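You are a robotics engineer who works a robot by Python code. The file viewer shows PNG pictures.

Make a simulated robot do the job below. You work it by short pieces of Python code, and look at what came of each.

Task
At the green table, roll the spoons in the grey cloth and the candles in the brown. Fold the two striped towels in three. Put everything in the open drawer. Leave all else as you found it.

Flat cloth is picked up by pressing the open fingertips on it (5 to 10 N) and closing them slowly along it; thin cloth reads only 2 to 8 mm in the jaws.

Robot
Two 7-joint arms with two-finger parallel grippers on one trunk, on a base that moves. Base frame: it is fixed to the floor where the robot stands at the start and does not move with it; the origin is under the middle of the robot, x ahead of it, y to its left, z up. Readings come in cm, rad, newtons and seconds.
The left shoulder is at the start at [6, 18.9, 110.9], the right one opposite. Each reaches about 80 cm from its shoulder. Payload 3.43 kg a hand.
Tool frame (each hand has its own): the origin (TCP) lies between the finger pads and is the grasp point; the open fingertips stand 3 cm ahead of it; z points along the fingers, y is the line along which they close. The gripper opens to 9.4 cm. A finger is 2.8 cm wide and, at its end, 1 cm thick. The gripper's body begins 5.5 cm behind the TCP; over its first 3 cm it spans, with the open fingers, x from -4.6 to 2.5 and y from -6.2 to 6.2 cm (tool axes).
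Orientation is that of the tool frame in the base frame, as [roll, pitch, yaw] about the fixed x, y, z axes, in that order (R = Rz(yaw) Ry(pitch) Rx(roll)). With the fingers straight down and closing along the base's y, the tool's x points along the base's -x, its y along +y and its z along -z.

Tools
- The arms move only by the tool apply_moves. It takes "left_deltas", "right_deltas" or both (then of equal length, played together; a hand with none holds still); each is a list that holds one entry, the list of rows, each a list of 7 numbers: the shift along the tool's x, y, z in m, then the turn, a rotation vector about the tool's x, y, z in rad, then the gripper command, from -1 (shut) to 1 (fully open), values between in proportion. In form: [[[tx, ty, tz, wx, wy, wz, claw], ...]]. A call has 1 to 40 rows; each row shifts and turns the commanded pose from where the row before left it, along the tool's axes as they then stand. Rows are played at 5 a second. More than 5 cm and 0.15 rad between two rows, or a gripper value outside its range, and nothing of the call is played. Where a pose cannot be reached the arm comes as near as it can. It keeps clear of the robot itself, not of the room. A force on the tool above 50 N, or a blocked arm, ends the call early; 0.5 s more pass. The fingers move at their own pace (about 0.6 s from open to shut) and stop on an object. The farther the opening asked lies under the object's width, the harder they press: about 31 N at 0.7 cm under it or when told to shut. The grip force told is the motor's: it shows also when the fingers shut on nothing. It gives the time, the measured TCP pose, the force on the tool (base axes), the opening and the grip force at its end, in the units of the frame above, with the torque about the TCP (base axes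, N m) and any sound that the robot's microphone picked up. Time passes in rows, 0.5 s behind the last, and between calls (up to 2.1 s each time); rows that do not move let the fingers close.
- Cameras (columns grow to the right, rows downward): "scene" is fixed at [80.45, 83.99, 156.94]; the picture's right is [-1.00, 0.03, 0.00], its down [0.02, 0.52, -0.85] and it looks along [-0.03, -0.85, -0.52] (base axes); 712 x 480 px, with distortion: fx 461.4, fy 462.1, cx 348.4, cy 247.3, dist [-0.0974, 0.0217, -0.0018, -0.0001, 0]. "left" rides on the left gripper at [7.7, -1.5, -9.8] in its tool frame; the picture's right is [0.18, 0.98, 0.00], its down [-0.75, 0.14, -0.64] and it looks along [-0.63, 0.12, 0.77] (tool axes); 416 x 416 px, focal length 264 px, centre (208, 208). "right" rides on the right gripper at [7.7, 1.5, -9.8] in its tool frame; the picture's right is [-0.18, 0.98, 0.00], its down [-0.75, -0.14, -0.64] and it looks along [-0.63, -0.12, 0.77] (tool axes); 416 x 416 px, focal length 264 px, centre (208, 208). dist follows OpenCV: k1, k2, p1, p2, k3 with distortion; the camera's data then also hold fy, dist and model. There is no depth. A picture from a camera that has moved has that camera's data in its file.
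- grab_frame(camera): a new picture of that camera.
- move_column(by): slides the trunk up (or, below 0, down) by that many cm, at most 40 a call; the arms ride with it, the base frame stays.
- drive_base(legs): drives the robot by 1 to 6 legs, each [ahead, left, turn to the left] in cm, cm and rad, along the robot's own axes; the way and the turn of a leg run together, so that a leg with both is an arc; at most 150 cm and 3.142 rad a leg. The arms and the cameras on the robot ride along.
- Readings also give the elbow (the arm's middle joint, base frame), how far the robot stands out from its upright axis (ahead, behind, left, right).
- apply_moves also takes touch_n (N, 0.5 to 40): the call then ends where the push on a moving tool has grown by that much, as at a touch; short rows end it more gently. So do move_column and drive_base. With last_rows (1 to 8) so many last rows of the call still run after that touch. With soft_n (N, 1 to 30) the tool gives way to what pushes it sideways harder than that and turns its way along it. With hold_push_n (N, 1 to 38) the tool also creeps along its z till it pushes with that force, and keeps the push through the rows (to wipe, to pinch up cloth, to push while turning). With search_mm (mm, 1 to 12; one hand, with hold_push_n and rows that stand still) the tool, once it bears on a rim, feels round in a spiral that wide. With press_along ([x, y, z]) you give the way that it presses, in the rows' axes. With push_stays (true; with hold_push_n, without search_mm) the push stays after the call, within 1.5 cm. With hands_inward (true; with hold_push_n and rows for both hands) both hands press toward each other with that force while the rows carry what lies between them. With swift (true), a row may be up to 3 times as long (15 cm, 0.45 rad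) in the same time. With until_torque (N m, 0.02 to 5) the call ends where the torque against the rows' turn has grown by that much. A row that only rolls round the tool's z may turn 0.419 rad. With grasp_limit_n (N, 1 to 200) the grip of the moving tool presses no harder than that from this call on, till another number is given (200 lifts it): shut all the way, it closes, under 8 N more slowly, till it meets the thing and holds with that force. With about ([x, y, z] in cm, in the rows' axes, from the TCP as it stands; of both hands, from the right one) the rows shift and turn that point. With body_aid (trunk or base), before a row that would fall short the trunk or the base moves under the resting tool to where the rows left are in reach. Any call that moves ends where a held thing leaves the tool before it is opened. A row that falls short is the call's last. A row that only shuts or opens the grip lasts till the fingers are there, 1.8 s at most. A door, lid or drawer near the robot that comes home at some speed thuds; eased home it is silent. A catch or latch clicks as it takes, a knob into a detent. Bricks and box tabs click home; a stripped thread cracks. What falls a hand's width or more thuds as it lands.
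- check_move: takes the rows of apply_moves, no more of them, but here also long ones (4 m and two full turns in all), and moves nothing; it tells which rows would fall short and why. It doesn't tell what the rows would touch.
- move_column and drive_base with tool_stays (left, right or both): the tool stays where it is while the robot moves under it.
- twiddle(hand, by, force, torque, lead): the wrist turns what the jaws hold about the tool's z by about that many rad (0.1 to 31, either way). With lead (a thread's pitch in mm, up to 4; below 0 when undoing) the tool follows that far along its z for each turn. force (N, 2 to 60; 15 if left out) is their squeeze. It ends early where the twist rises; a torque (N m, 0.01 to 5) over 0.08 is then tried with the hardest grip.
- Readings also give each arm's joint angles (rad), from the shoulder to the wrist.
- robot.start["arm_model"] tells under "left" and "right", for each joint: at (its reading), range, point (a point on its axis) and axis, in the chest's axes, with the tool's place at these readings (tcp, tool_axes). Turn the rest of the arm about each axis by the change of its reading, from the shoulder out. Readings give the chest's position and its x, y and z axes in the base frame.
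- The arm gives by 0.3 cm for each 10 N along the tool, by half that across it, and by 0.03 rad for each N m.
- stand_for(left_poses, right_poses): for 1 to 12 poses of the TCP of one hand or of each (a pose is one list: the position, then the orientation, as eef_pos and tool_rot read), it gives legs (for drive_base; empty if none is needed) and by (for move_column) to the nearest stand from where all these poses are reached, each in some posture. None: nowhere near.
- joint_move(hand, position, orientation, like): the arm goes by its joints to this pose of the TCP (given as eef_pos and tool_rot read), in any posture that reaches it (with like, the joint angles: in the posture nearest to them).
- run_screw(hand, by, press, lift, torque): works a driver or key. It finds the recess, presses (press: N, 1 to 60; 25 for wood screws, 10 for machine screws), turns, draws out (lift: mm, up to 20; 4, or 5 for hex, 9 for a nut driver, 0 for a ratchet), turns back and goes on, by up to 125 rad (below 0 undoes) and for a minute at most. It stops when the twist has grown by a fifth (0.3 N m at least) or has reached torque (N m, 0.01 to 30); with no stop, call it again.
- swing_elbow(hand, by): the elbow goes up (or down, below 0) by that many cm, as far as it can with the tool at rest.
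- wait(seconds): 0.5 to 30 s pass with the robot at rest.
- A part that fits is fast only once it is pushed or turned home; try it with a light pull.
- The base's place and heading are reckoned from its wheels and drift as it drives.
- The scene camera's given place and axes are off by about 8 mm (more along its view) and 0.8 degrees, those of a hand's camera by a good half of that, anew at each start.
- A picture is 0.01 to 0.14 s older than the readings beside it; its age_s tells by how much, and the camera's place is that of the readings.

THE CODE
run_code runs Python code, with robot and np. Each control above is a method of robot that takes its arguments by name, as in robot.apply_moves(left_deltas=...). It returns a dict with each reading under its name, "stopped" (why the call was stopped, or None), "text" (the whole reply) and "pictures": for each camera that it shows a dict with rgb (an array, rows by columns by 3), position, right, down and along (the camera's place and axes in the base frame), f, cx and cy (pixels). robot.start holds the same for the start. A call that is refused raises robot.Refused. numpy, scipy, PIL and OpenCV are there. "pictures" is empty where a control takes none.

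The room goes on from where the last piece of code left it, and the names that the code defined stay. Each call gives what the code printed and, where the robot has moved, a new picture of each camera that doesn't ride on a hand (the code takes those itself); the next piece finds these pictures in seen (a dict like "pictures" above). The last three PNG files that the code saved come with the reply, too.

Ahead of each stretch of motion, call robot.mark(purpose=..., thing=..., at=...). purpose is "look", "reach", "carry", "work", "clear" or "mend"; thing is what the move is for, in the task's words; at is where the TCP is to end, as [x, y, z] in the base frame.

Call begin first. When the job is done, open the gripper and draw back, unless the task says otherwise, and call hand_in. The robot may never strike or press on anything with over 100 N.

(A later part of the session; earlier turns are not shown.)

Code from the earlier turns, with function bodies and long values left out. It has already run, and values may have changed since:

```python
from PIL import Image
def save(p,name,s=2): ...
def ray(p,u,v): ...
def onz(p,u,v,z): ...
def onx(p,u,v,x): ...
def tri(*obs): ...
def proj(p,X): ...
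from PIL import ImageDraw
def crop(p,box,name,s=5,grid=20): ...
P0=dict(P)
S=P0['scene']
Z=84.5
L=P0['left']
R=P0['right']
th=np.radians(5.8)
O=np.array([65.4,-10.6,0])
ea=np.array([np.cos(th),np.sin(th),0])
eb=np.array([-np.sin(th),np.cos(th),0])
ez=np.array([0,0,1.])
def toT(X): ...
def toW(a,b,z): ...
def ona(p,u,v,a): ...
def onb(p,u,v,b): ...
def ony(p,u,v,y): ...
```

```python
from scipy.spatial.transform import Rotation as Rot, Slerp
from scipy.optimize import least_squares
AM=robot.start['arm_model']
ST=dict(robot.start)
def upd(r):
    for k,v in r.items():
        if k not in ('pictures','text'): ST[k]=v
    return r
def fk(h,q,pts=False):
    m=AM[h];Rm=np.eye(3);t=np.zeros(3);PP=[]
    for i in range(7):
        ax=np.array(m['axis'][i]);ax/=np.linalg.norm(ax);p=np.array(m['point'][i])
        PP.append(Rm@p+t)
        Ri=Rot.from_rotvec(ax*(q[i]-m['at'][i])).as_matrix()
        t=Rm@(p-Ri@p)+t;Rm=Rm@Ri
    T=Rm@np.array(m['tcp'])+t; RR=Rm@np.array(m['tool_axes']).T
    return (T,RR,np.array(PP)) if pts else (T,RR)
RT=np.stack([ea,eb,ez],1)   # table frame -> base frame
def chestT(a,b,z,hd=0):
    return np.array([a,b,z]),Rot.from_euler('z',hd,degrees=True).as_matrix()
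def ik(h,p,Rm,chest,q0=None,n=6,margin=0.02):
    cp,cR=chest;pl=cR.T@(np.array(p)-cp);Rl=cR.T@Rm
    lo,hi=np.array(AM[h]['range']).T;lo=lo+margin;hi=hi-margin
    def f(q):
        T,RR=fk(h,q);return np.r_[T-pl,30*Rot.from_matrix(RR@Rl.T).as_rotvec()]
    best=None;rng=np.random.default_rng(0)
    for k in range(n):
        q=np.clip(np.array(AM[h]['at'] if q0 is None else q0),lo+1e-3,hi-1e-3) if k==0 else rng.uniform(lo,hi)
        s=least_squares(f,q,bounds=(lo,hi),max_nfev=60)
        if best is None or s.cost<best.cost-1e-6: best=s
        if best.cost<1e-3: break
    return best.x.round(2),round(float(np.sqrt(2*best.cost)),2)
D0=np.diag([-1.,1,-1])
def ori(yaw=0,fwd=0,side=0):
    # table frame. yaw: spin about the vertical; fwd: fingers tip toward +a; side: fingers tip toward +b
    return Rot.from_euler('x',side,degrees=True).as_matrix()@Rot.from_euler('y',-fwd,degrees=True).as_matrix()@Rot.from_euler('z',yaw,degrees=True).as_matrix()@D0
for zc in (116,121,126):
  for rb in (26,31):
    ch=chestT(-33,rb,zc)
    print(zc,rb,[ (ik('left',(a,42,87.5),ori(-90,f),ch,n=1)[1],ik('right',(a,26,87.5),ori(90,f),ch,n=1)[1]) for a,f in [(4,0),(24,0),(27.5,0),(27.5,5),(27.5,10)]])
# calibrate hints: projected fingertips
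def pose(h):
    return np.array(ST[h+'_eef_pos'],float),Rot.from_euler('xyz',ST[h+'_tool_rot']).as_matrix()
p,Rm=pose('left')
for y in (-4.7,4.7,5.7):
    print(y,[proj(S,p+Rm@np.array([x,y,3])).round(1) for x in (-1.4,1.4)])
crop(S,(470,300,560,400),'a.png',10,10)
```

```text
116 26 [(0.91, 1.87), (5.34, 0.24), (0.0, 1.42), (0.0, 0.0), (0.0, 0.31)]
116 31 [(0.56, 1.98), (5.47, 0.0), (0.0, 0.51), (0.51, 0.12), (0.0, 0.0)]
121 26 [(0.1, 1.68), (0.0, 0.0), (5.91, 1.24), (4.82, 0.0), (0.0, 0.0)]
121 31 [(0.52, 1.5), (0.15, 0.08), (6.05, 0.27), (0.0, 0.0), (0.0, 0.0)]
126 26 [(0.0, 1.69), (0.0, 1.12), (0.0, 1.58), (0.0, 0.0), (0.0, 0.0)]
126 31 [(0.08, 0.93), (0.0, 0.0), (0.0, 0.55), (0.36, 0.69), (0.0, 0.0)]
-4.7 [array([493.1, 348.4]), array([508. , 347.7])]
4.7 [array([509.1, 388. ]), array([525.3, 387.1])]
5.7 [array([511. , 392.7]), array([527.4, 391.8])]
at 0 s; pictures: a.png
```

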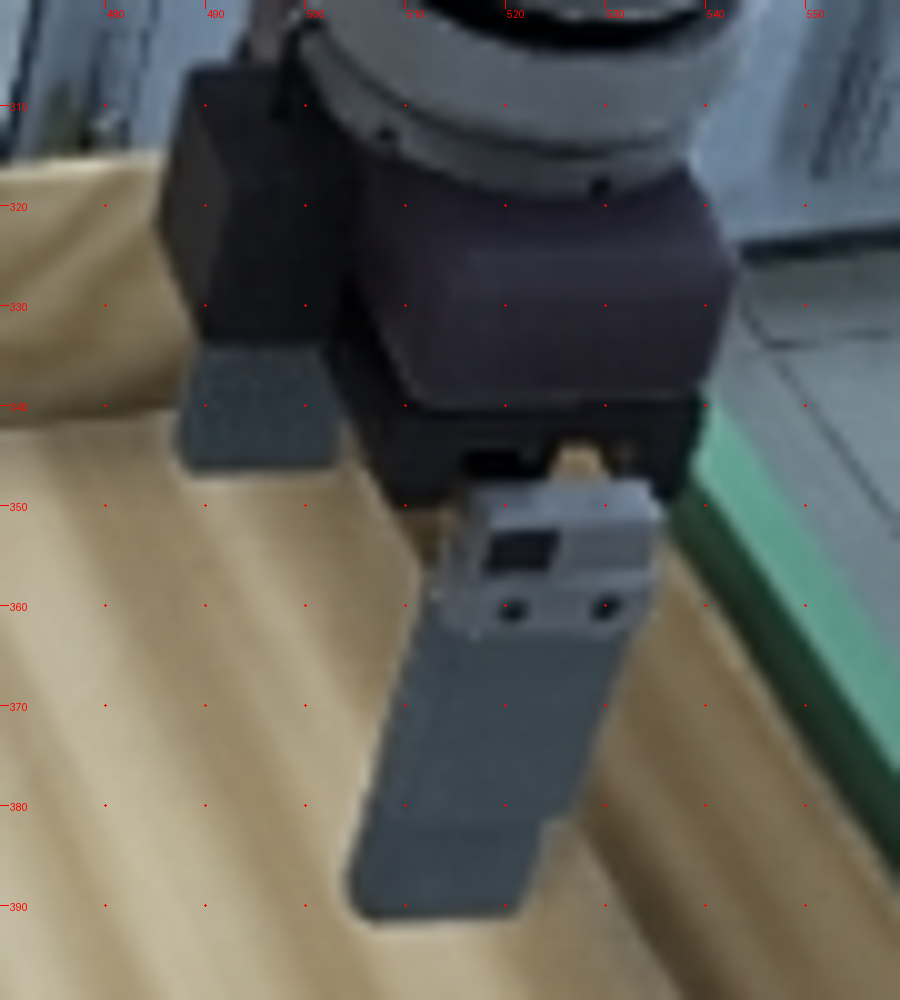

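```python
def ik(h,p,Rm,chest,q0=None,n=4,margin=0.01):
    cp,cR=chest;pl=cR.T@(np.array(p)-cp);Rl=cR.T@Rm
    lo,hi=np.array(AM[h]['range']).T;lo=lo+margin;hi=hi-margin
    ax0=np.array(AM[h]['axis']);ax0=ax0/np.linalg.norm(ax0,axis=1)[:,None];p0=np.array(AM[h]['point']);at=np.array(AM[h]['at'])
    tcp=np.array(AM[h]['tcp']);TA=np.array(AM[h]['tool_axes']).T
    def fj(q):
        Rm_=np.eye(3);t=np.zeros(3);A=[];B=[]
        Rs=Rot.from_rotvec(ax0*(q-at)[:,None]).as_matrix()
        for i in range(7):
            A.append(Rm_@ax0[i]);B.append(Rm_@p0[i]+t)
            t=Rm_@(p0[i]-Rs[i]@p0[i])+t;Rm_=Rm_@Rs[i]
        T=Rm_@tcp+t;A=np.array(A);B=np.array(B)
        e=np.r_[pl-T,30*Rot.from_matrix(Rl@(Rm_@TA).T).as_rotvec()]
        return e,np.vstack([np.cross(A,T-B).T,30*A.T])
    best=(None,1e9);rng=np.random.default_rng(0)
    for k in range(n):
        q=np.clip(np.array(at if q0 is None else q0,float),lo,hi) if k==0 else np.clip(at+rng.normal(0,[.5,.5,.3,.4,1,.6,1.5]),lo,hi)
        for it in range(120):
            e,J=fj(q)
            if np.linalg.norm(e)<0.02: break
            free=np.ones(7,bool)
            for _ in range(4):
                Jf=J*free;dq=Jf.T@np.linalg.solve(Jf@Jf.T+(1.0 if it>10 else 10)*np.eye(6),e)
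                bad=((q>=hi-1e-6)&(dq>0))|((q<=lo+1e-6)&(dq<0))
                if not bad.any(): break
                free&=~bad
            dq*=min(1,0.3/(np.abs(dq).max()+1e-9));q=np.clip(q+dq,lo,hi)
        er=np.linalg.norm(fj(q)[0])
        if er<best[1]-0.02: best=(q,er)
        if er<0.05: break
    return best[0].round(2),round(float(best[1]),2)
for zc in (116,121,126):
  for rb in (26,31):
    ch=chestT(-33,rb,zc)
    print(zc,rb,[ (ik('left',(a,42,87.5),ori(-90,f),ch,n=1)[1],ik('right',(a,26,87.5),ori(90,f),ch,n=1)[1]) for a,f in [(-3,0),(4,0),(24,0),(27.5,0),(27.5,5),(27.5,10)]])
# scene camera correction (small turn of the camera)
SC=dict(rv=np.zeros(3),t=np.zeros(3))
def cs(p):
    q=dict(p);Rm=Rot.from_rotvec(SC['rv']).as_matrix()
    for k in ('right','down','along'): q[k]=Rm@np.array(p[k])
    q['position']=np.array(p['position'])+SC['t'];return q
def fit_scene(obs,sr=0.012,st=0.8):
    def f(x):
        SC['rv']=x[:3];SC['t']=x[3:];q=cs(S)
        return np.r_[np.concatenate([(proj(q,X)-uv)/s for X,uv,s in obs]),x[:3]/sr,x[3:]/st]
    s=least_squares(f,np.zeros(6));f(s.x);return s.fun.round(1)
p,Rm=pose('left')
obs0=[(p+Rm@np.array([0,5.7,3]),(513.5,391.5),1.5),(p+Rm@np.array([0,-4.7,3]),(495.5,346.5),1.5)]
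print(fit_scene(obs0),SC)
Sc=cs(S)
print(tri((Sc,456.5,465.5),(L,280.5,181)),tri((Sc,444.5,462),(L,270.5,196.5)),tri((Sc,394,293.5),(R,240,290)))
print([toT(onz(Sc,u,v,84.3)).round(1) for u,v in [(456.5,465.5),(394,293.5),(195,309.5)]])
print('drawer front',[toT(onz(Sc,u,v,81)).round(1) for u,v in [(595,421),(588,421),(542,343)]],toT(onz(R,227,79,81)).round(1),toT(onz(R,416,16,81)).round(1),toT(onz(R,342,0,76.5)).round(1),toT(onz(R,342,24,76.5)).round(1))
```

```text
116 26 [(0.02, 0.02), (0.01, 0.01), (0.01, 0.01), (0.01, 1.45), (0.0, 0.02), (0.01, 0.0)]
116 31 [(0.0, 0.02), (0.02, 0.01), (0.01, 0.01), (0.01, 0.4), (0.01, 0.01), (0.01, 0.0)]
121 26 [(0.01, 0.02), (0.02, 0.01), (0.0, 0.01), (0.02, 1.28), (0.0, 0.01), (0.02, 0.01)]
121 31 [(0.02, 0.01), (0.01, 0.01), (0.01, 0.01), (0.01, 0.18), (0.0, 0.0), (0.01, 0.01)]
126 26 [(0.01, 0.02), (0.02, 0.02), (0.01, 0.01), (0.01, 1.71), (0.01, 0.01), (0.0, 0.01)]
126 31 [(0.01, 0.01), (0.02, 0.01), (0.0, 0.0), (0.02, 0.49), (0.01, 0.02), (0.02, 0.01)]
[ 0.2 -0.3 -0.   0.3  0.2  0.4 -0.3 -0.4  0.1  0. ] {'rv': array([ 0.00221917,  0.0046081 , -0.00412867]), 't': array([-0.33873758,  0.07696769,  0.0122366 ])}
(array([59.03, 38.6 , 83.67]), [0.3, 0.3]) (array([61.15, 38.04, 84.09]), [0.24, 0.24]) (array([65.07, -9.96, 85.74]), [1.0, 1.0])
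[array([-1. , 49.7, 84.3]), array([-0.9,  0.4, 84.3]), array([49.4,  0.5, 84.3])]
drawer front [array([-32.9,  43.1,  81. ]), array([-31.5,  42.8,  81. ]), array([-32.9,  20.2,  81. ])] [-30.9   5.8  81. ] [-31.2  23.8  81. ] [-33.7  18.9  76.5] [-31.5  19.   76.5]
at 0 s; pictures: none, as the robot has not moved
```

```python
print('fridge door bottom',[toT(onz(L,u,v,z)).round(1) for u,v,z in [(243,22,3),(243,22,10),(400,34,3)]])
print('fridge door top',[toT(onz(L,u,v,z)).round(1) for u,v,z in [(312,110,82),(312,110,85),(416,115,85),(303,153,85)]],[toT(onz(Sc,u,v,z)).round(1) for u,v,z in [(505,471,82),(505,471,85),(480,474,85)]])
def poseT(h):
    p,Rm=pose(h); return toT(p),RT.T@Rm
def claw(w): return float(np.clip(w/9.41*2-1,-1,1))
GR=dict(left=1.0,right=1.0)
def path(h,wps,n=None,step=3.5,rstep=0.12,start=None):
    """wps: list of (pos_T or None, R_T or None, opening cm or None[, rows]); gives dense poses"""
    p,Rm=poseT(h) if start is None else start; g=GR[h]; out=[]
    for w in wps:
        p1=p if w[0] is None else np.array(w[0],float); R1=Rm if w[1] is None else w[1]; g1=g if w[2] is None else claw(w[2])
        rv=Rot.from_matrix(Rm.T@R1).as_rotvec()
        k=max(1,int(np.ceil(max(np.linalg.norm(p1-p)/step,np.linalg.norm(rv)/rstep)-1e-6))) if len(w)<4 else w[3]
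        for i in range(1,k+1):
            s=i/k; out.append((p+(p1-p)*s,Rm@Rot.from_rotvec(rv*s).as_matrix(),g+(g1-g)*s))
        p,Rm,g=p1,R1,g1
    return out
def rows(h,dense):
    p,Rm=poseT(h);o=[]
    for p1,R1,g in dense:
        o.append([*map(float,Rm.T@(p1-p)/100),*map(float,Rot.from_matrix(Rm.T@R1).as_rotvec()),float(np.clip(g,-1,1))]);p,Rm=p1,R1
    return o
def pad(Ld,Rd):
    n=max(len(Ld),len(Rd)); return Ld+[Ld[-1]]*(n-len(Ld)),Rd+[Rd[-1]]*(n-len(Rd))
def args(Ld=None,Rd=None):
    if Ld and Rd: Ld,Rd=pad(Ld,Rd)
    a={}
    if Ld: a['left_deltas']=[rows('left',Ld)]
    if Rd: a['right_deltas']=[rows('right',Rd)]
    return a
def rep(r=None):
    if r is not None and r.get('stopped'): print('STOPPED',r['stopped'])
    for h in ('left','right'):
        p,Rm=poseT(h)
        print(h,'T',p.round(2),'z',Rm[:,2].round(2),'y',Rm[:,1].round(2),'open',ST[h+'_opening'],'grip',ST[h+'_grasp_force'],'F',(RT.T@np.array(ST[h+'_wrist_force'])).round(1),'q',np.round(ST[h+'_joint angles'],2))
def go(Ld=None,Rd=None,quiet=False,**kw):
    r=upd(robot.apply_moves(**args(Ld,Rd),**kw))
    if Ld: GR['left']=Ld[-1][2]
    if Rd: GR['right']=Rd[-1][2]
    if not quiet: rep(r)
    elif r.get('stopped'): print('STOPPED',r['stopped'])
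    return r
def chk(Ld=None,Rd=None): print(robot.check_move(**args(Ld,Rd))['text'])
def mark(purpose,thing,atT): robot.mark(purpose=purpose,thing=thing,at=[float(x) for x in toW(*atT).round(1)])
def grab(c):
    p=robot.grab_frame(camera=c)['pictures'][c]
    return cs(p) if c=='scene' else p
def zT(p,u,v,z): return toT(onz(p,u,v,z)).round(2)
def triT(*obs):
    X,e=tri(*obs);return toT(X).round(2),e
def projT(p,X): return proj(p,toW(*X))
def drive_to(a,b,hd=0,**kw):
    x,y,t=ST['robot x, y, heading'];W=toW(a,b,0);dt=th+np.radians(hd)-t
    d=np.array([W[0]-x,W[1]-y]);c,s=np.cos(t+dt/2),np.sin(t+dt/2)
    k=1 if abs(dt)<1e-3 else (dt/2)/np.sin(dt/2)
    leg=[float(k*(c*d[0]+s*d[1])),float(k*(-s*d[0]+c*d[1])),float(dt)]
    print('leg',np.round(leg,2))
    r=upd(robot.drive_base(legs=[leg],**kw));x,y,t=ST['robot x, y, heading']
    print('base T',toT([x,y,0]).round(1),round(np.degrees(t-th),1),r.get('stopped'));return r
def chestnow():
    return toT(ST['chest position']),RT.T@np.array(ST['chest axes']).T
rep()
```

```text
fridge door bottom [array([-11.5,  51.7,   3. ]), array([-12. ,  50.9,  10. ]), array([-12.6, 105.6,   3. ])]
fridge door top [array([-9.7, 51.4, 82. ]), array([-10.7,  50.2,  85. ]), array([-11. ,  60.4,  85. ]), array([-6.2, 50.8, 85. ])] [array([-9.9, 50.8, 82. ]), array([-8.6, 52.5, 85. ]), array([-4.1, 52.3, 85. ])]
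left T [-10.78  40.33 100.56] z [-0.01 -0.   -1.  ] y [ 0.1   0.99 -0.  ] open 9.41 grip 0.0 F [0. 0. 0.] q [ 0.21  0.58  0.11  1.49  0.    0.96 -0.21]
right T [-31.23   3.87 101.51] z [ 0.   -0.01 -1.  ] y [ 0.1   0.99 -0.01] open 9.41 grip 0.0 F [0. 0. 0.] q [-0.32  0.03  0.32  2.1  -0.01  0.7   0.33]
at 0 s; pictures: none, as the robot has not moved
```

```python
mark('reach','spoons',(1,10,111))
upd(robot.move_column(by=10))
drive_to(-34.3,25.0,4,touch_n=10)
rep(); print(ST['stands out'],chestnow())
Ls=grab('left');Rs=grab('right');Ss=grab('scene')
crop(Ls,(0,0,416,330),'a.png',3);crop(Rs,(0,0,416,330),'b.png',3)
```

```text
leg [29.23  8.84  0.17]
base T [-34.7  25.7   0. ] 3.4 None
left T [ 13.75  57.03 110.58] z [-0.01 -0.   -1.  ] y [-0.06  1.   -0.  ] open 9.41 grip 0.0 F [-0.1  0.1  0. ] q [ 0.21  0.58  0.11  1.49  0.    0.96 -0.21]
right T [ -0.42  17.72 111.53] z [ 0.   -0.01 -1.  ] y [-0.06  1.   -0.01] open 9.41 grip 0.2 F [ 0.3 -0.  -0.2] q [-0.32  0.03  0.31  2.1  -0.01  0.7   0.33]
[56.0, 25.0, 34.0, 27.0] (array([-34.7657293 ,  25.45360026, 120.78      ]), array([[ 9.97915027e-01, -6.43840030e-02,  1.24438500e-03],
       [ 6.43840030e-02,  9.97915027e-01,  3.76172798e-04],
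       [-1.30000000e-03, -3.00000000e-04,  1.00000000e+00]]))
at 8 s; pictures: scene, a.png, b.png
```

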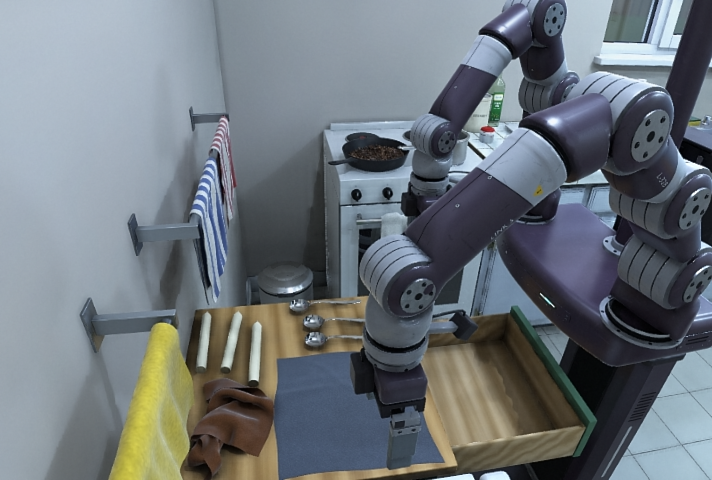

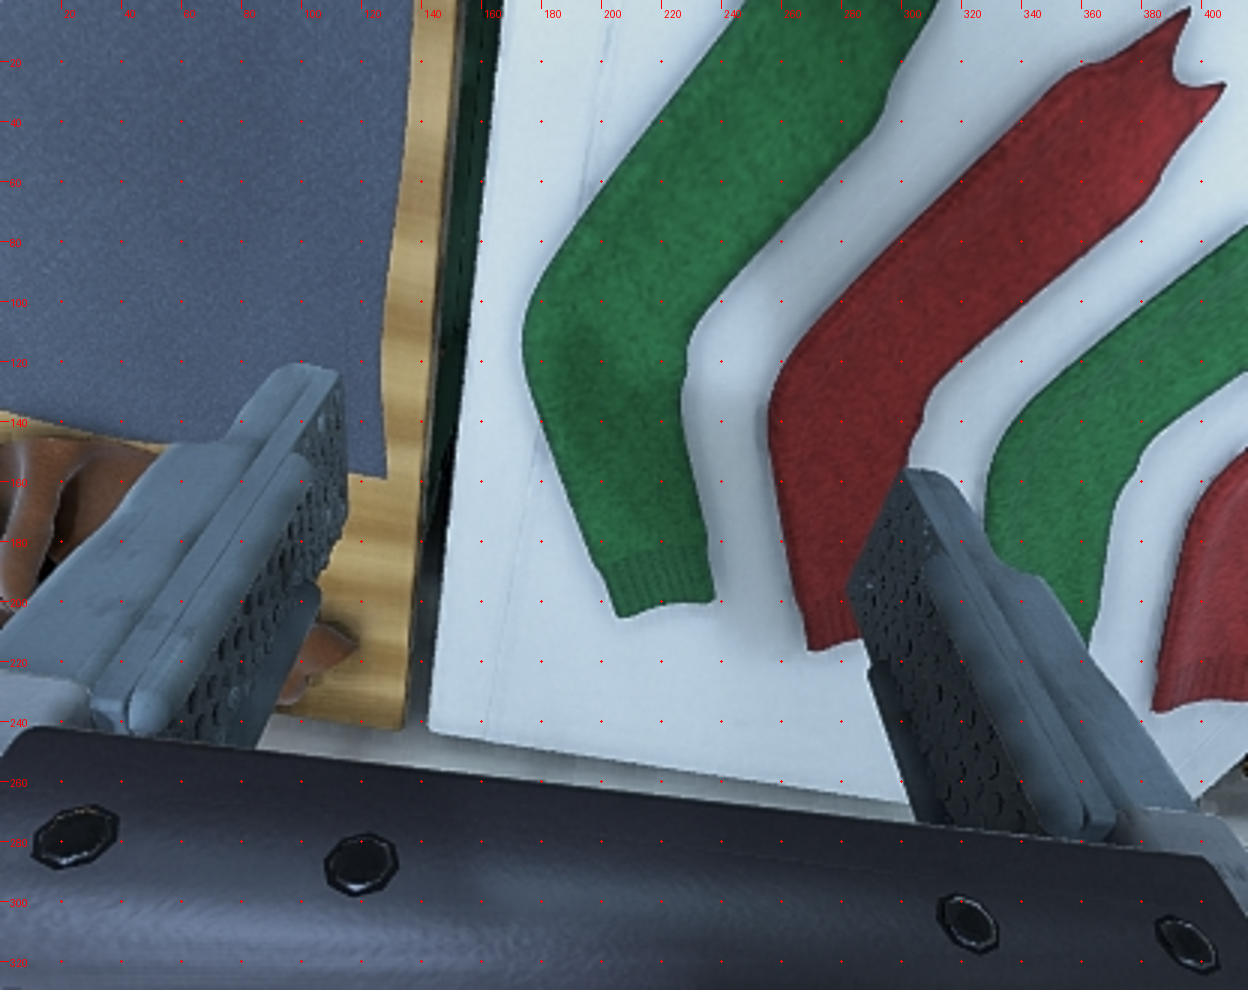

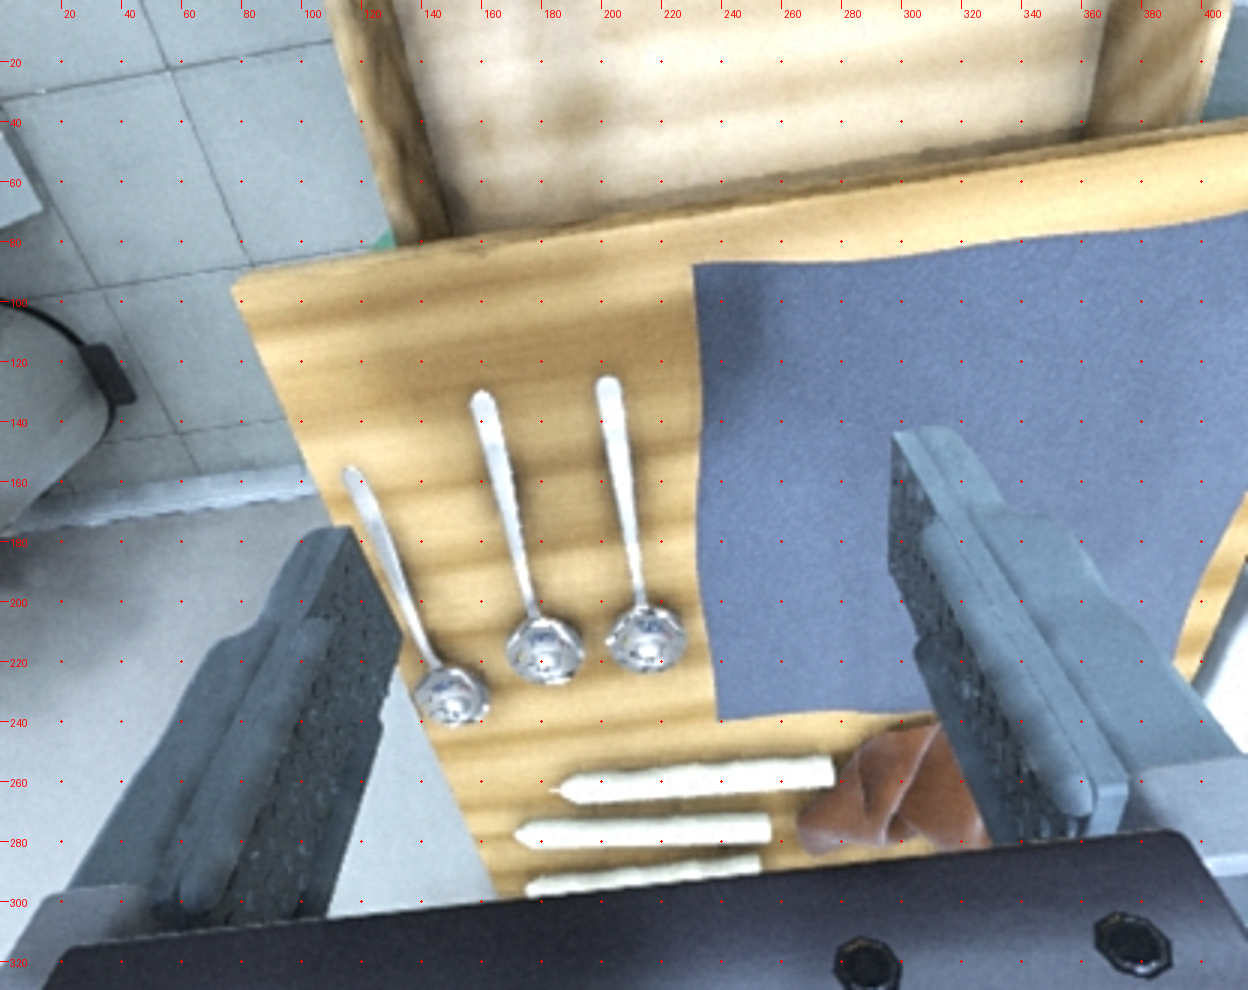

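```python
pl,Rl=pose('left');pr,Rr=pose('right')
for nm,cam,p,Rm in (('L',Ls,pl,Rl),('R',Rs,pr,Rr)):
    print(nm,[proj(cam,p+Rm@np.array([x,y,3])).round(1) for y in (-4.7,4.7) for x in (1.4,-1.4)])
print([proj(Ss,pl+Rl@np.array([x,5.7,3])).round(1) for x in (-1.4,1.4)])
pairs=dict(tFR=((394,293.5),(77,95.5)),g2=((406.5,348),(230.5,87.5)),g1=((276.5,358.5),(238.5,239)),
 s1h=((360,301.5),(115.5,155)),s2h=((378,320),(159.5,130)),s3h=((383,337),(202,125)),
 s1b=((289,306),(153,241.5)),s2b=((303,322),(184,227.5)),s3b=((304,340),(216,223.5)),
 c3b=((253,382.5),(277.5,256.5)),c2b=((225,369.5),(256.5,275.5)),c2t=((238,311),(170.5,277.5)),c3t=((257,321),(185,263)))
for k,(s,r) in pairs.items(): print(k,triT((Sc,*s),(Rs,*r)),zT(Rs,*r,84.3))
print('g4',triT((Sc,279,481),(Ls,128,159)),zT(Ls,134,242,84.3))
crop(Ss,(340,380,460,480),'a.png',8,10);crop(Rs,(90,110,290,310),'b.png',6,10)
```

```text
L [array([123.5, 132.4]), array([124.4, 177.6]), array([297. , 162.3]), array([279. , 201.2])]
R [array([118.4, 160.6]), array([136.5, 200. ]), array([292.9, 130.4]), array([292.1, 176.2])]
[array([391.5, 469.2]), array([414.5, 464.6])]
tFR (array([-4.000e-02,  7.400e-01,  8.537e+01]), [0.86, 0.86]) [ 0.92 -0.49 84.3 ]
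g2 (array([ 1.55, 20.53, 85.11]), [0.72, 0.72]) [ 2.44 20.2  84.3 ]
g1 (array([29.74, 20.1 , 85.45]), [0.63, 0.63]) [31.76 19.79 84.3 ]
s1h (array([ 9.  ,  2.71, 85.36]), [0.82, 0.82]) [10.26  1.54 84.3 ]
s2h (array([ 5.95, 10.2 , 85.21]), [0.82, 0.82]) [ 7.07  9.43 84.3 ]
s3h (array([ 5.97, 16.26, 85.21]), [0.78, 0.78]) [ 7.07 15.74 84.3 ]
s1b (array([26.49,  4.28, 87.16]), [0.85, 0.85]) [30.47  2.25 84.3 ]
s2b (array([23.52, 10.69, 87.21]), [0.82, 0.82]) [27.24  9.35 84.3 ]
s3b (array([23.66, 16.37, 86.8 ]), [0.77, 0.77]) [26.9  15.69 84.3 ]
c3b (array([34.37, 27.54, 86.77]), [0.6, 0.6]) [38.27 27.89 84.3 ]
c2b (array([40.18, 23.33, 86.82]), [0.62, 0.62]) [44.68 23.34 84.3 ]
c2t (array([38.49,  4.84, 87.05]), [0.61, 0.61]) [43.18  3.15 84.3 ]
c3t (array([33.96,  8.87, 86.96]), [0.67, 0.67]) [38.18  7.55 84.3 ]
g4 (array([29.47, 47.62, 82.93]), [0.07, 0.07]) [47.08 50.19 84.3 ]
at 8 s; pictures: a.png, b.png
```

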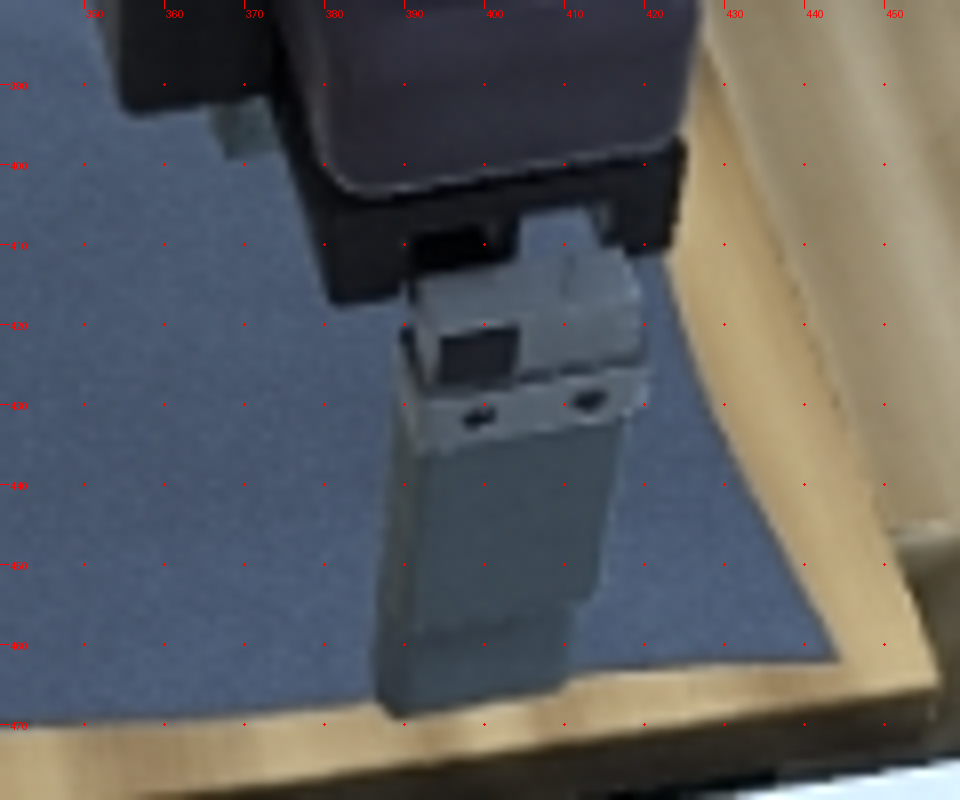

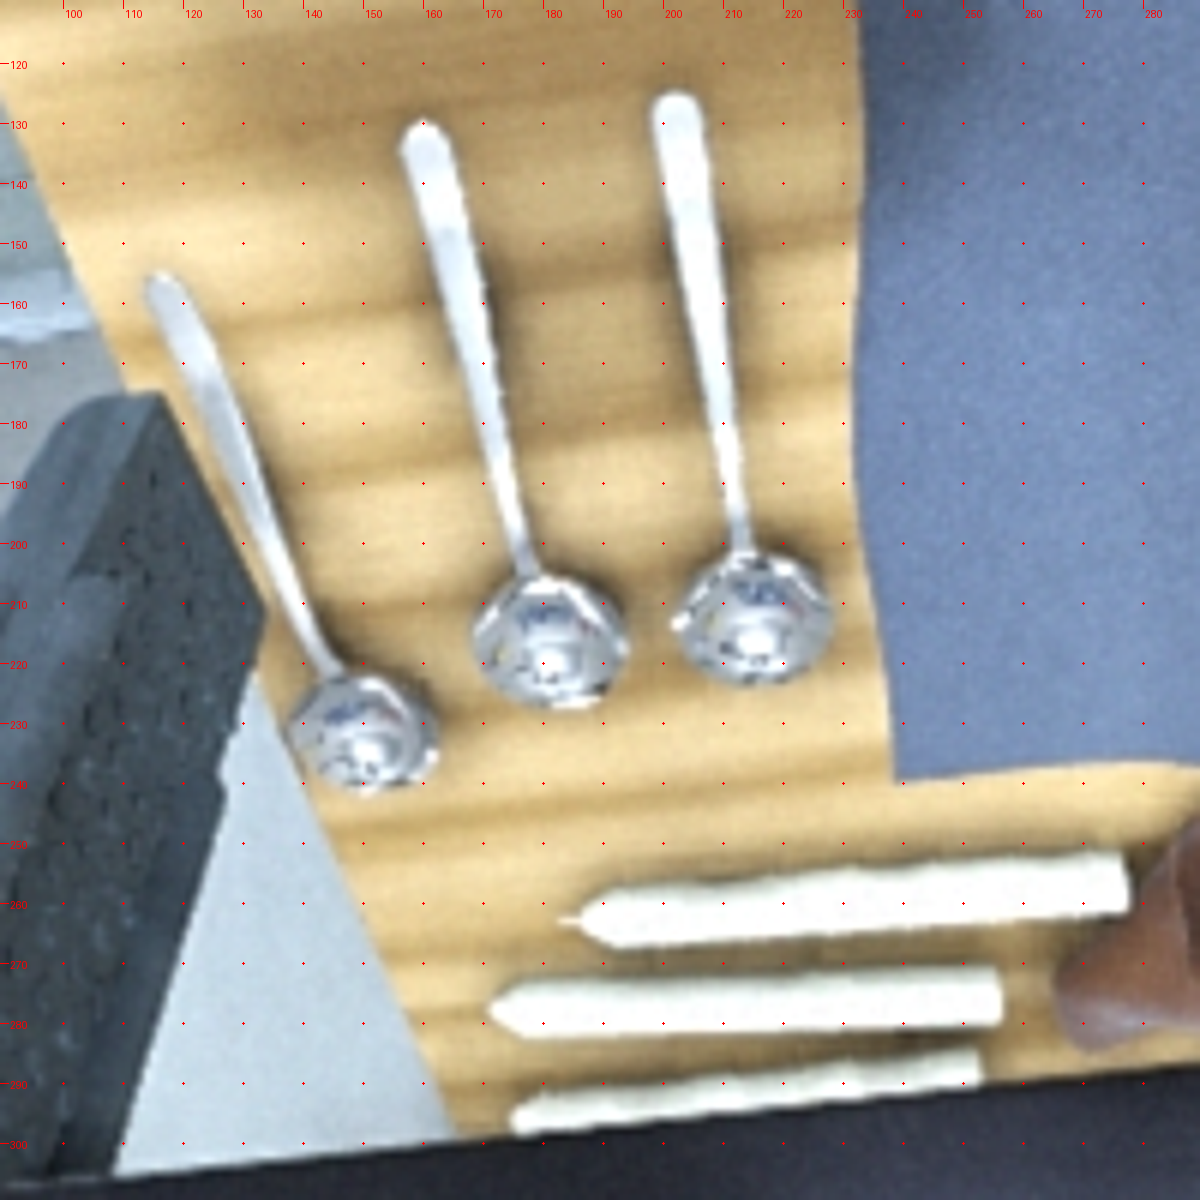

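```python
def multi(items,name,s=6,grid=10):
    ims=[]
    for p,box in items:
        crop(p,box,'/tmp/_t.png',s,grid);ims.append(Image.open('/tmp/_t.png').copy())
    W=sum(i.width for i in ims)+5*len(ims);H=max(i.height for i in ims);o=Image.new('RGB',(W,H));x=0
    for i in ims:o.paste(i,(x,0));x+=i.width+5
    o.save(name)
multi([(Ls,(70,110,140,210)),(Ls,(270,140,340,240))],'a.png',9)
multi([(R,(80,160,150,260)),(R,(275,130,345,230))],'b.png',9)
```

```text
at 8 s; pictures: a.png, _t.png, b.png
```

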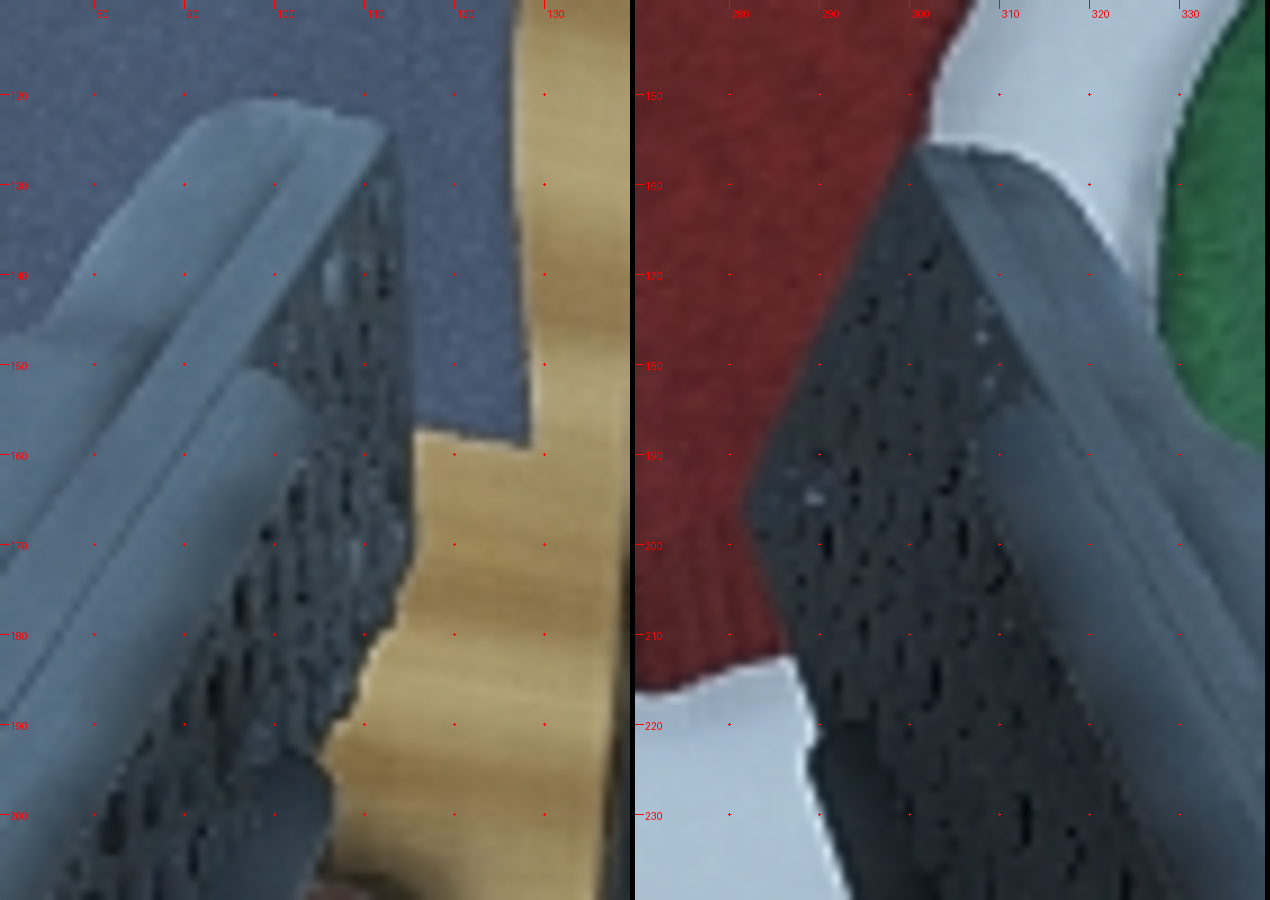

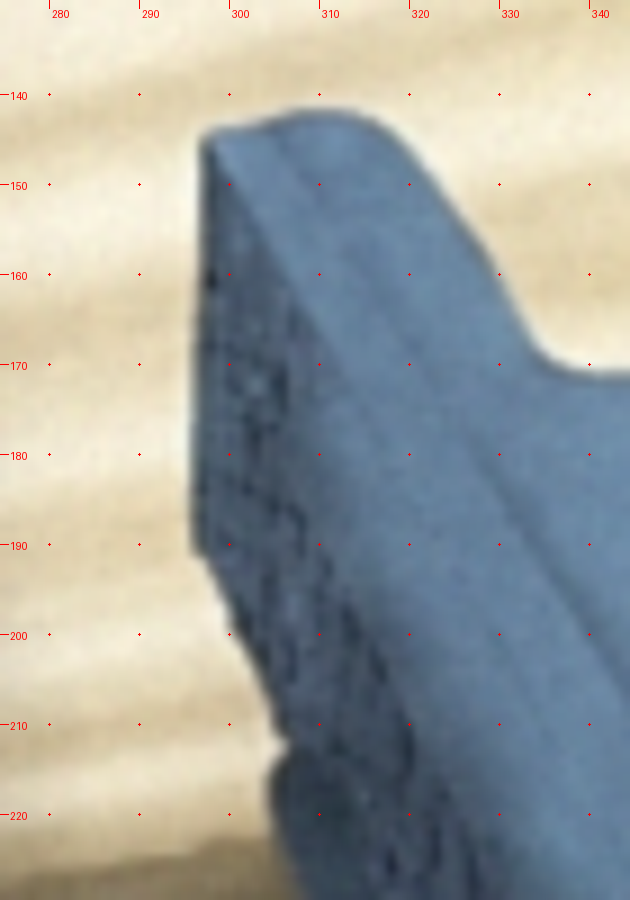

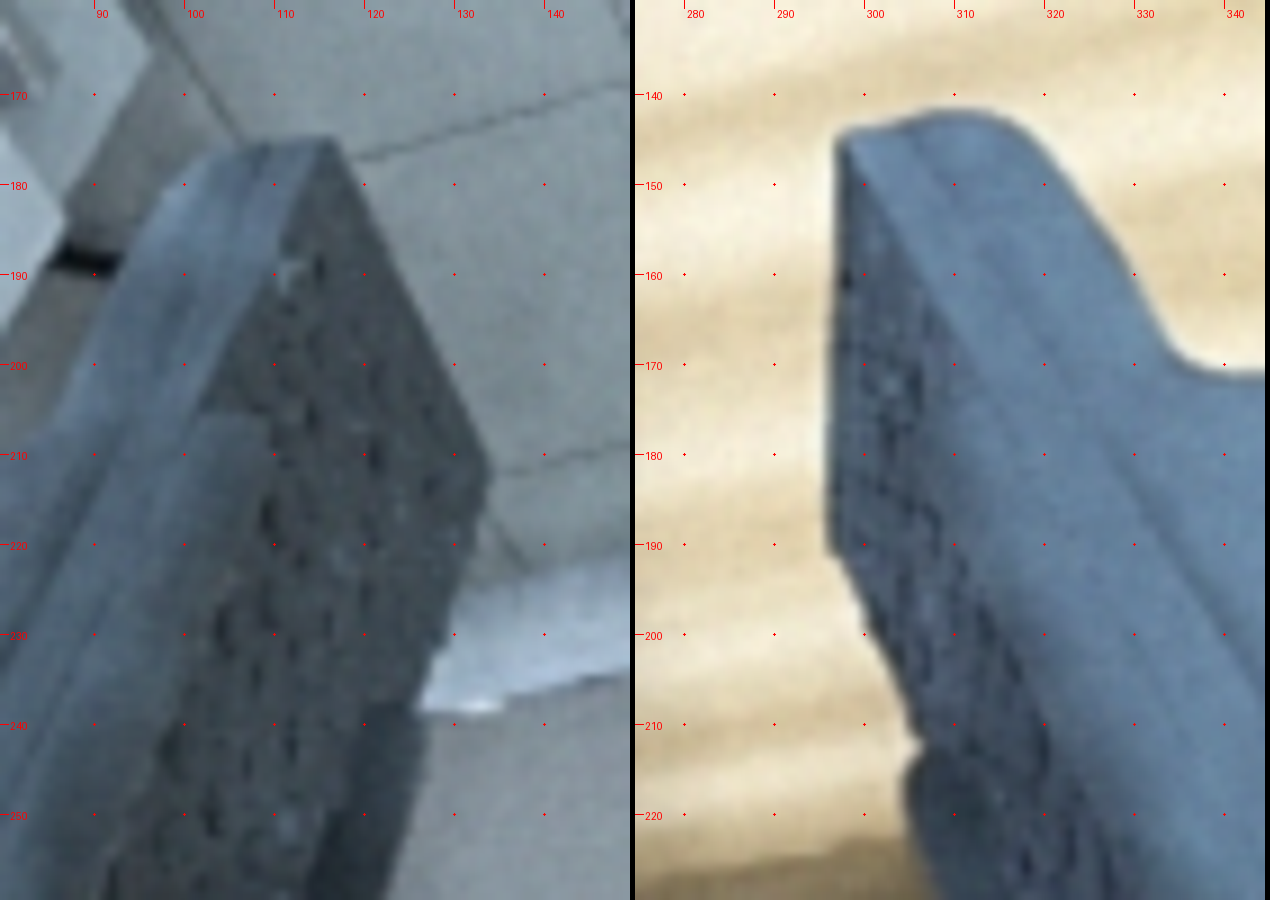

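```python
def crop(p,box,name,s=5,grid=20):
    im=Image.fromarray(p['rgb']).crop(box); im=im.resize((int(im.width*s),int(im.height*s)),Image.BICUBIC)
    d=ImageDraw.Draw(im)
    if grid:
        for u in range((box[0]//grid+1)*grid,box[2],grid):
            x=(u+.5-box[0])*s; d.line([x,0,x,8],fill=(255,0,0)); d.text((x+2,8),str(u),fill=(255,0,0))
            for v in range((box[1]//grid+1)*grid,box[3],grid):
                y=(v+.5-box[1])*s; d.ellipse([x-1,y-1,x+1,y+1],fill=(255,0,0))
        for v in range((box[1]//grid+1)*grid,box[3],grid):
            y=(v+.5-box[1])*s; d.line([0,y,8,y],fill=(255,0,0)); d.text((10,y-4),str(v),fill=(255,0,0))
    if name: im.save(name)
    return im
def multi(items,name,s=6,grid=10):
    ims=[crop(it[0],it[1],None,it[2] if len(it)>2 else s,grid) for it in items]
    W=sum(i.width for i in ims)+5*len(ims);H=max(i.height for i in ims);o=Image.new('RGB',(W,H));x=0
    for i in ims:o.paste(i,(x,0));x+=i.width+5
    o.save(name)
HC={'left':np.zeros(6),'right':np.zeros(6)}
def adj(p,x,extra=None):
    q=dict(p);A=np.stack([p['right'],p['down'],p['along']],1);A2=A@Rot.from_rotvec(x[:3]).as_matrix()
    q['right'],q['down'],q['along']=A2.T;q['position']=np.array(p['position'])+A@x[3:]+(0 if extra is None else extra);return q
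def moved(p,o):
    q=dict(p);Rm=Rot.from_euler('z',o[2]).as_matrix();c=np.array([30,8,0.])
    for k in ('right','down','along'): q[k]=Rm@np.array(p[k])
    q['position']=Rm@(np.array(p['position'])-c)+c+[o[0],o[1],0];return q
def movedX(X,o):
    c=np.array([30,8,0.]);return Rot.from_euler('z',o[2]).as_matrix()@(X-c)+c+[o[0],o[1],0]
pl0=np.array(robot.start['left_eef_pos']);Rl0=Rot.from_euler('xyz',robot.start['left_tool_rot']).as_matrix()
FL=[(113.3,123.3),(115.7,171),(300.5,155.3),(281.5,196)];FR=[(116,174.5),(134,212.5),(296.7,144),(295.7,190.5)]
pts={ 'tFR':(0,[('S',394,293.5),('Rs',77,95.5),('R',240,290)]),'tFL':(0,[('S',456.5,465.5),('L',280.5,181)]),
 'g2':(.2,[('S',406.5,348),('Rs',230.5,87.5)]),'g1':(.2,[('S',276.5,358.5),('Rs',238.5,239)]),'g3':(.2,[('S',444.5,462),('L',270.5,196.5)]),
 'g4':(.2,[('S',279,481),('Ls',128.3,159.3)]),
 's1h':(.4,[('S',360,301.5),('Rs',115.5,154.5)]),'s2h':(.4,[('S',378,320),('Rs',159.5,129.5)]),'s3h':(.4,[('S',383,337),('Rs',202,124.5)]),
 'c3b':(1.1,[('S',253,382.5),('Rs',277.5,256.5)]),'c2b':(1.1,[('S',225,369.5),('Rs',256.5,275.5)]),'c2t':(1.1,[('S',238,311),('Rs',171,277.7)]),'c3t':(1.1,[('S',257,321),('Rs',185.5,262.7)])}
names=list(pts)
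X0=np.concatenate([tri(*[(dict(S=Sc,Rs=Rs,R=R,L=L,Ls=Ls)[c],u,v) for c,u,v in pts[n][1]])[0] for n in names])
def unpack(x):
    return x[0:6],x[6:12],x[12:18],x[18:22],x[22:25],x[25],x[26:38].reshape(4,3),x[38:].reshape(-1,3)
def res(x):
    s,l,r,fg,od,zt,ex,X=unpack(x)
    C=dict(S=adj(S,s),L=moved(adj(L,l,ex[0]),od),R=moved(adj(R,r,ex[1]),od),Ls=adj(Ls,l,ex[2]),Rs=adj(Rs,r,ex[3]))
    e=[]
    for n,Xi in zip(names,X):
        for c,u,v in pts[n][1]: e+=list((proj(C[c],Xi)-[u,v])/(1.5 if n=='g4' else .7))
        e.append((Xi[2]-zt-pts[n][0])/(.05 if pts[n][0]==0 else .15))
    g,tz,hw,xo=fg+[4.7,3,1.4,0]
    for cam,p,Rm,F in ((adj(Ls,l),pl,Rl,FL),(adj(Rs,r),pr,Rr,FR)):
        for (y,xx),uv in zip([(y,xx) for y in (-g,g) for xx in (hw,-hw)],F): e+=list((proj(cam,p+Rm@np.array([xx+xo,y,tz]))-uv)/1.0)
    e+=list((proj(C['S'],movedX(pl0+ex[0]+Rl0@np.array([xo,g+.85,tz]),od))-(513.5,391.5))/1.2)
    e+=list((proj(C['S'],movedX(pl0+ex[0]+Rl0@np.array([xo,-g,tz]),od))-(495.5,346.5))/1.2)
    e+=list((proj(C['S'],pl+ex[2]+Rl@np.array([xo,g+.85,tz]))-(399.3,467.7))/1.5)
    e+=list(s/[.009,.009,.009,.5,.5,.8])+list(l/[.006,.006,.006,.35,.35,.45])+list(r/[.006,.006,.006,.35,.35,.45])+list(fg/[.15,.1,.1,.1])+list(od/[.5,.5,.008])+list(ex.ravel()/.2)
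    return np.array(e)
x0=np.r_[np.zeros(25),84.5,np.zeros(12),X0]
sol=least_squares(res,x0);s_,l_,r_,fg_,od_,zt_,ex_,X_=unpack(sol.x)
print('cost',sol.cost,np.abs(sol.fun).max());print(s_.round(3),l_.round(3),r_.round(3),fg_.round(2),od_.round(3),zt_,ex_.round(2),sep='\n')
for n,Xi in zip(names,X_):print(n,toT(Xi).round(2))
CAL=dict(scene=s_,left=l_,right=r_)
def grab(c):
    return adj(robot.grab_frame(camera=c)['pictures'][c],CAL[c])
Sc=adj(S,s_);Rs2=adj(Rs,r_)
for k,(s,r) in pairs.items(): print(k,triT((Sc,*s),(Rs2,*r)))
```

```text
cost 18.64785924813075 2.125148162174132
[ 0.002 -0.003 -0.015  0.624  0.207 -0.135]
[-0.006  0.001  0.003  0.126  0.245  0.578]
[ 0.013 -0.002 -0.003  0.016 -0.544  0.139]
[ 0.13 -0.05  0.   -0.02]
[-0.137 -0.102 -0.008]
84.50054519071247
[[ 0.13 -0.11  0.21]
 [-0.15  0.09 -0.24]
 [ 0.18  0.01  0.04]
 [-0.06 -0.02  0.01]]
tFR [-0.1  -0.15 84.52]
tFL [-1.18 49.27 84.49]
g2 [ 1.24 20.13 84.79]
g1 [29.68 19.81 84.59]
g3 [ 0.9  48.5  84.75]
g4 [29.2  48.52 84.67]
s1h [ 8.82  2.11 84.78]
s2h [ 5.68  9.75 84.82]
s3h [ 5.65 15.86 84.86]
c3b [34.36 27.3  85.66]
c2b [40.33 23.07 85.62]
c2t [39.03  4.25 85.67]
c3t [34.29  8.37 85.66]
tFR (array([-0.16,  0.12, 84.87]), [0.05, 0.05])
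g2 (array([ 1.22, 20.18, 84.99]), [0.07, 0.07])
g1 (array([29.74, 19.79, 84.48]), [0.01, 0.01])
s1h (array([ 8.97,  2.03, 84.57]), [0.06, 0.06])
s2h (array([ 5.77,  9.76, 84.73]), [0.08, 0.08])
s3h (array([ 5.71, 15.88, 84.86]), [0.08, 0.08])
s1b (array([26.77,  3.6 , 86.03]), [0.17, 0.17])
s2b (array([23.62, 10.2 , 86.25]), [0.14, 0.14])
s3b (array([23.64, 15.99, 85.92]), [0.11, 0.11])
c3b (array([34.33, 27.33, 85.76]), [0.01, 0.01])
c2b (array([40.32, 23.09, 85.67]), [0.02, 0.02])
c2t (array([38.99,  4.23, 85.75]), [0.03, 0.03])
c3t (array([34.28,  8.36, 85.79]), [0.02, 0.02])
at 8 s; pictures: none, as the robot has not moved
```

```python
print('neck',triT((Sc,326,337.5),(Rs2,212.5,201)),triT((Sc,324,319.5),(Rs2,177,204.5)))
print([zT(Rs2,u,v,85.8) for u,v in [(202,213),(228,213),(212,195),(210,180)]])
ZT=84.5
Rd=path('right',[((14.5,16,97),ori(0),4.5),((15.6,15.9,91.5),ori(0),3.2)])
Ld=path('left',[((-6,48,101),ori(-90),4.5,14)])
chk(Ld,Rd)
mark('reach','spoons',(15.6,15.9,91.5))
go(Ld,Rd)
Rp=grab('right');Lp=grab('left')
multi([(Rp,(60,40,360,320)),(Lp,(0,0,416,320),2)],'a.png',3,20)
```

```text
neck (array([18.63, 15.86, 85.9 ]), [0.04, 0.04]) (array([18.6 ,  9.8 , 86.03]), [0.04, 0.04])
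[array([21.1 , 13.75, 85.8 ]), array([21.62, 18.26, 85.8 ]), array([17.41, 15.93, 85.8 ]), array([14.43, 15.95, 85.8 ])]
every row is in reach
left T [ -5.92  47.95 100.99] z [ 0.  0. -1.] y [1. 0. 0.] open 4.51 grip 0.1 F [-0.2  0.1  0.2] q [ 0.07  0.15  0.5   2.26 -0.    0.23 -1.7 ]
right T [15.55 15.83 91.59] z [ 0.    0.01 -1.  ] y [0.   1.   0.01] open 3.19 grip 0.0 F [ 0.2  0.1 -0.3] q [-0.13  0.83  0.37  1.44  0.01  0.51  0.19]
at 12 s; pictures: scene, a.png
```

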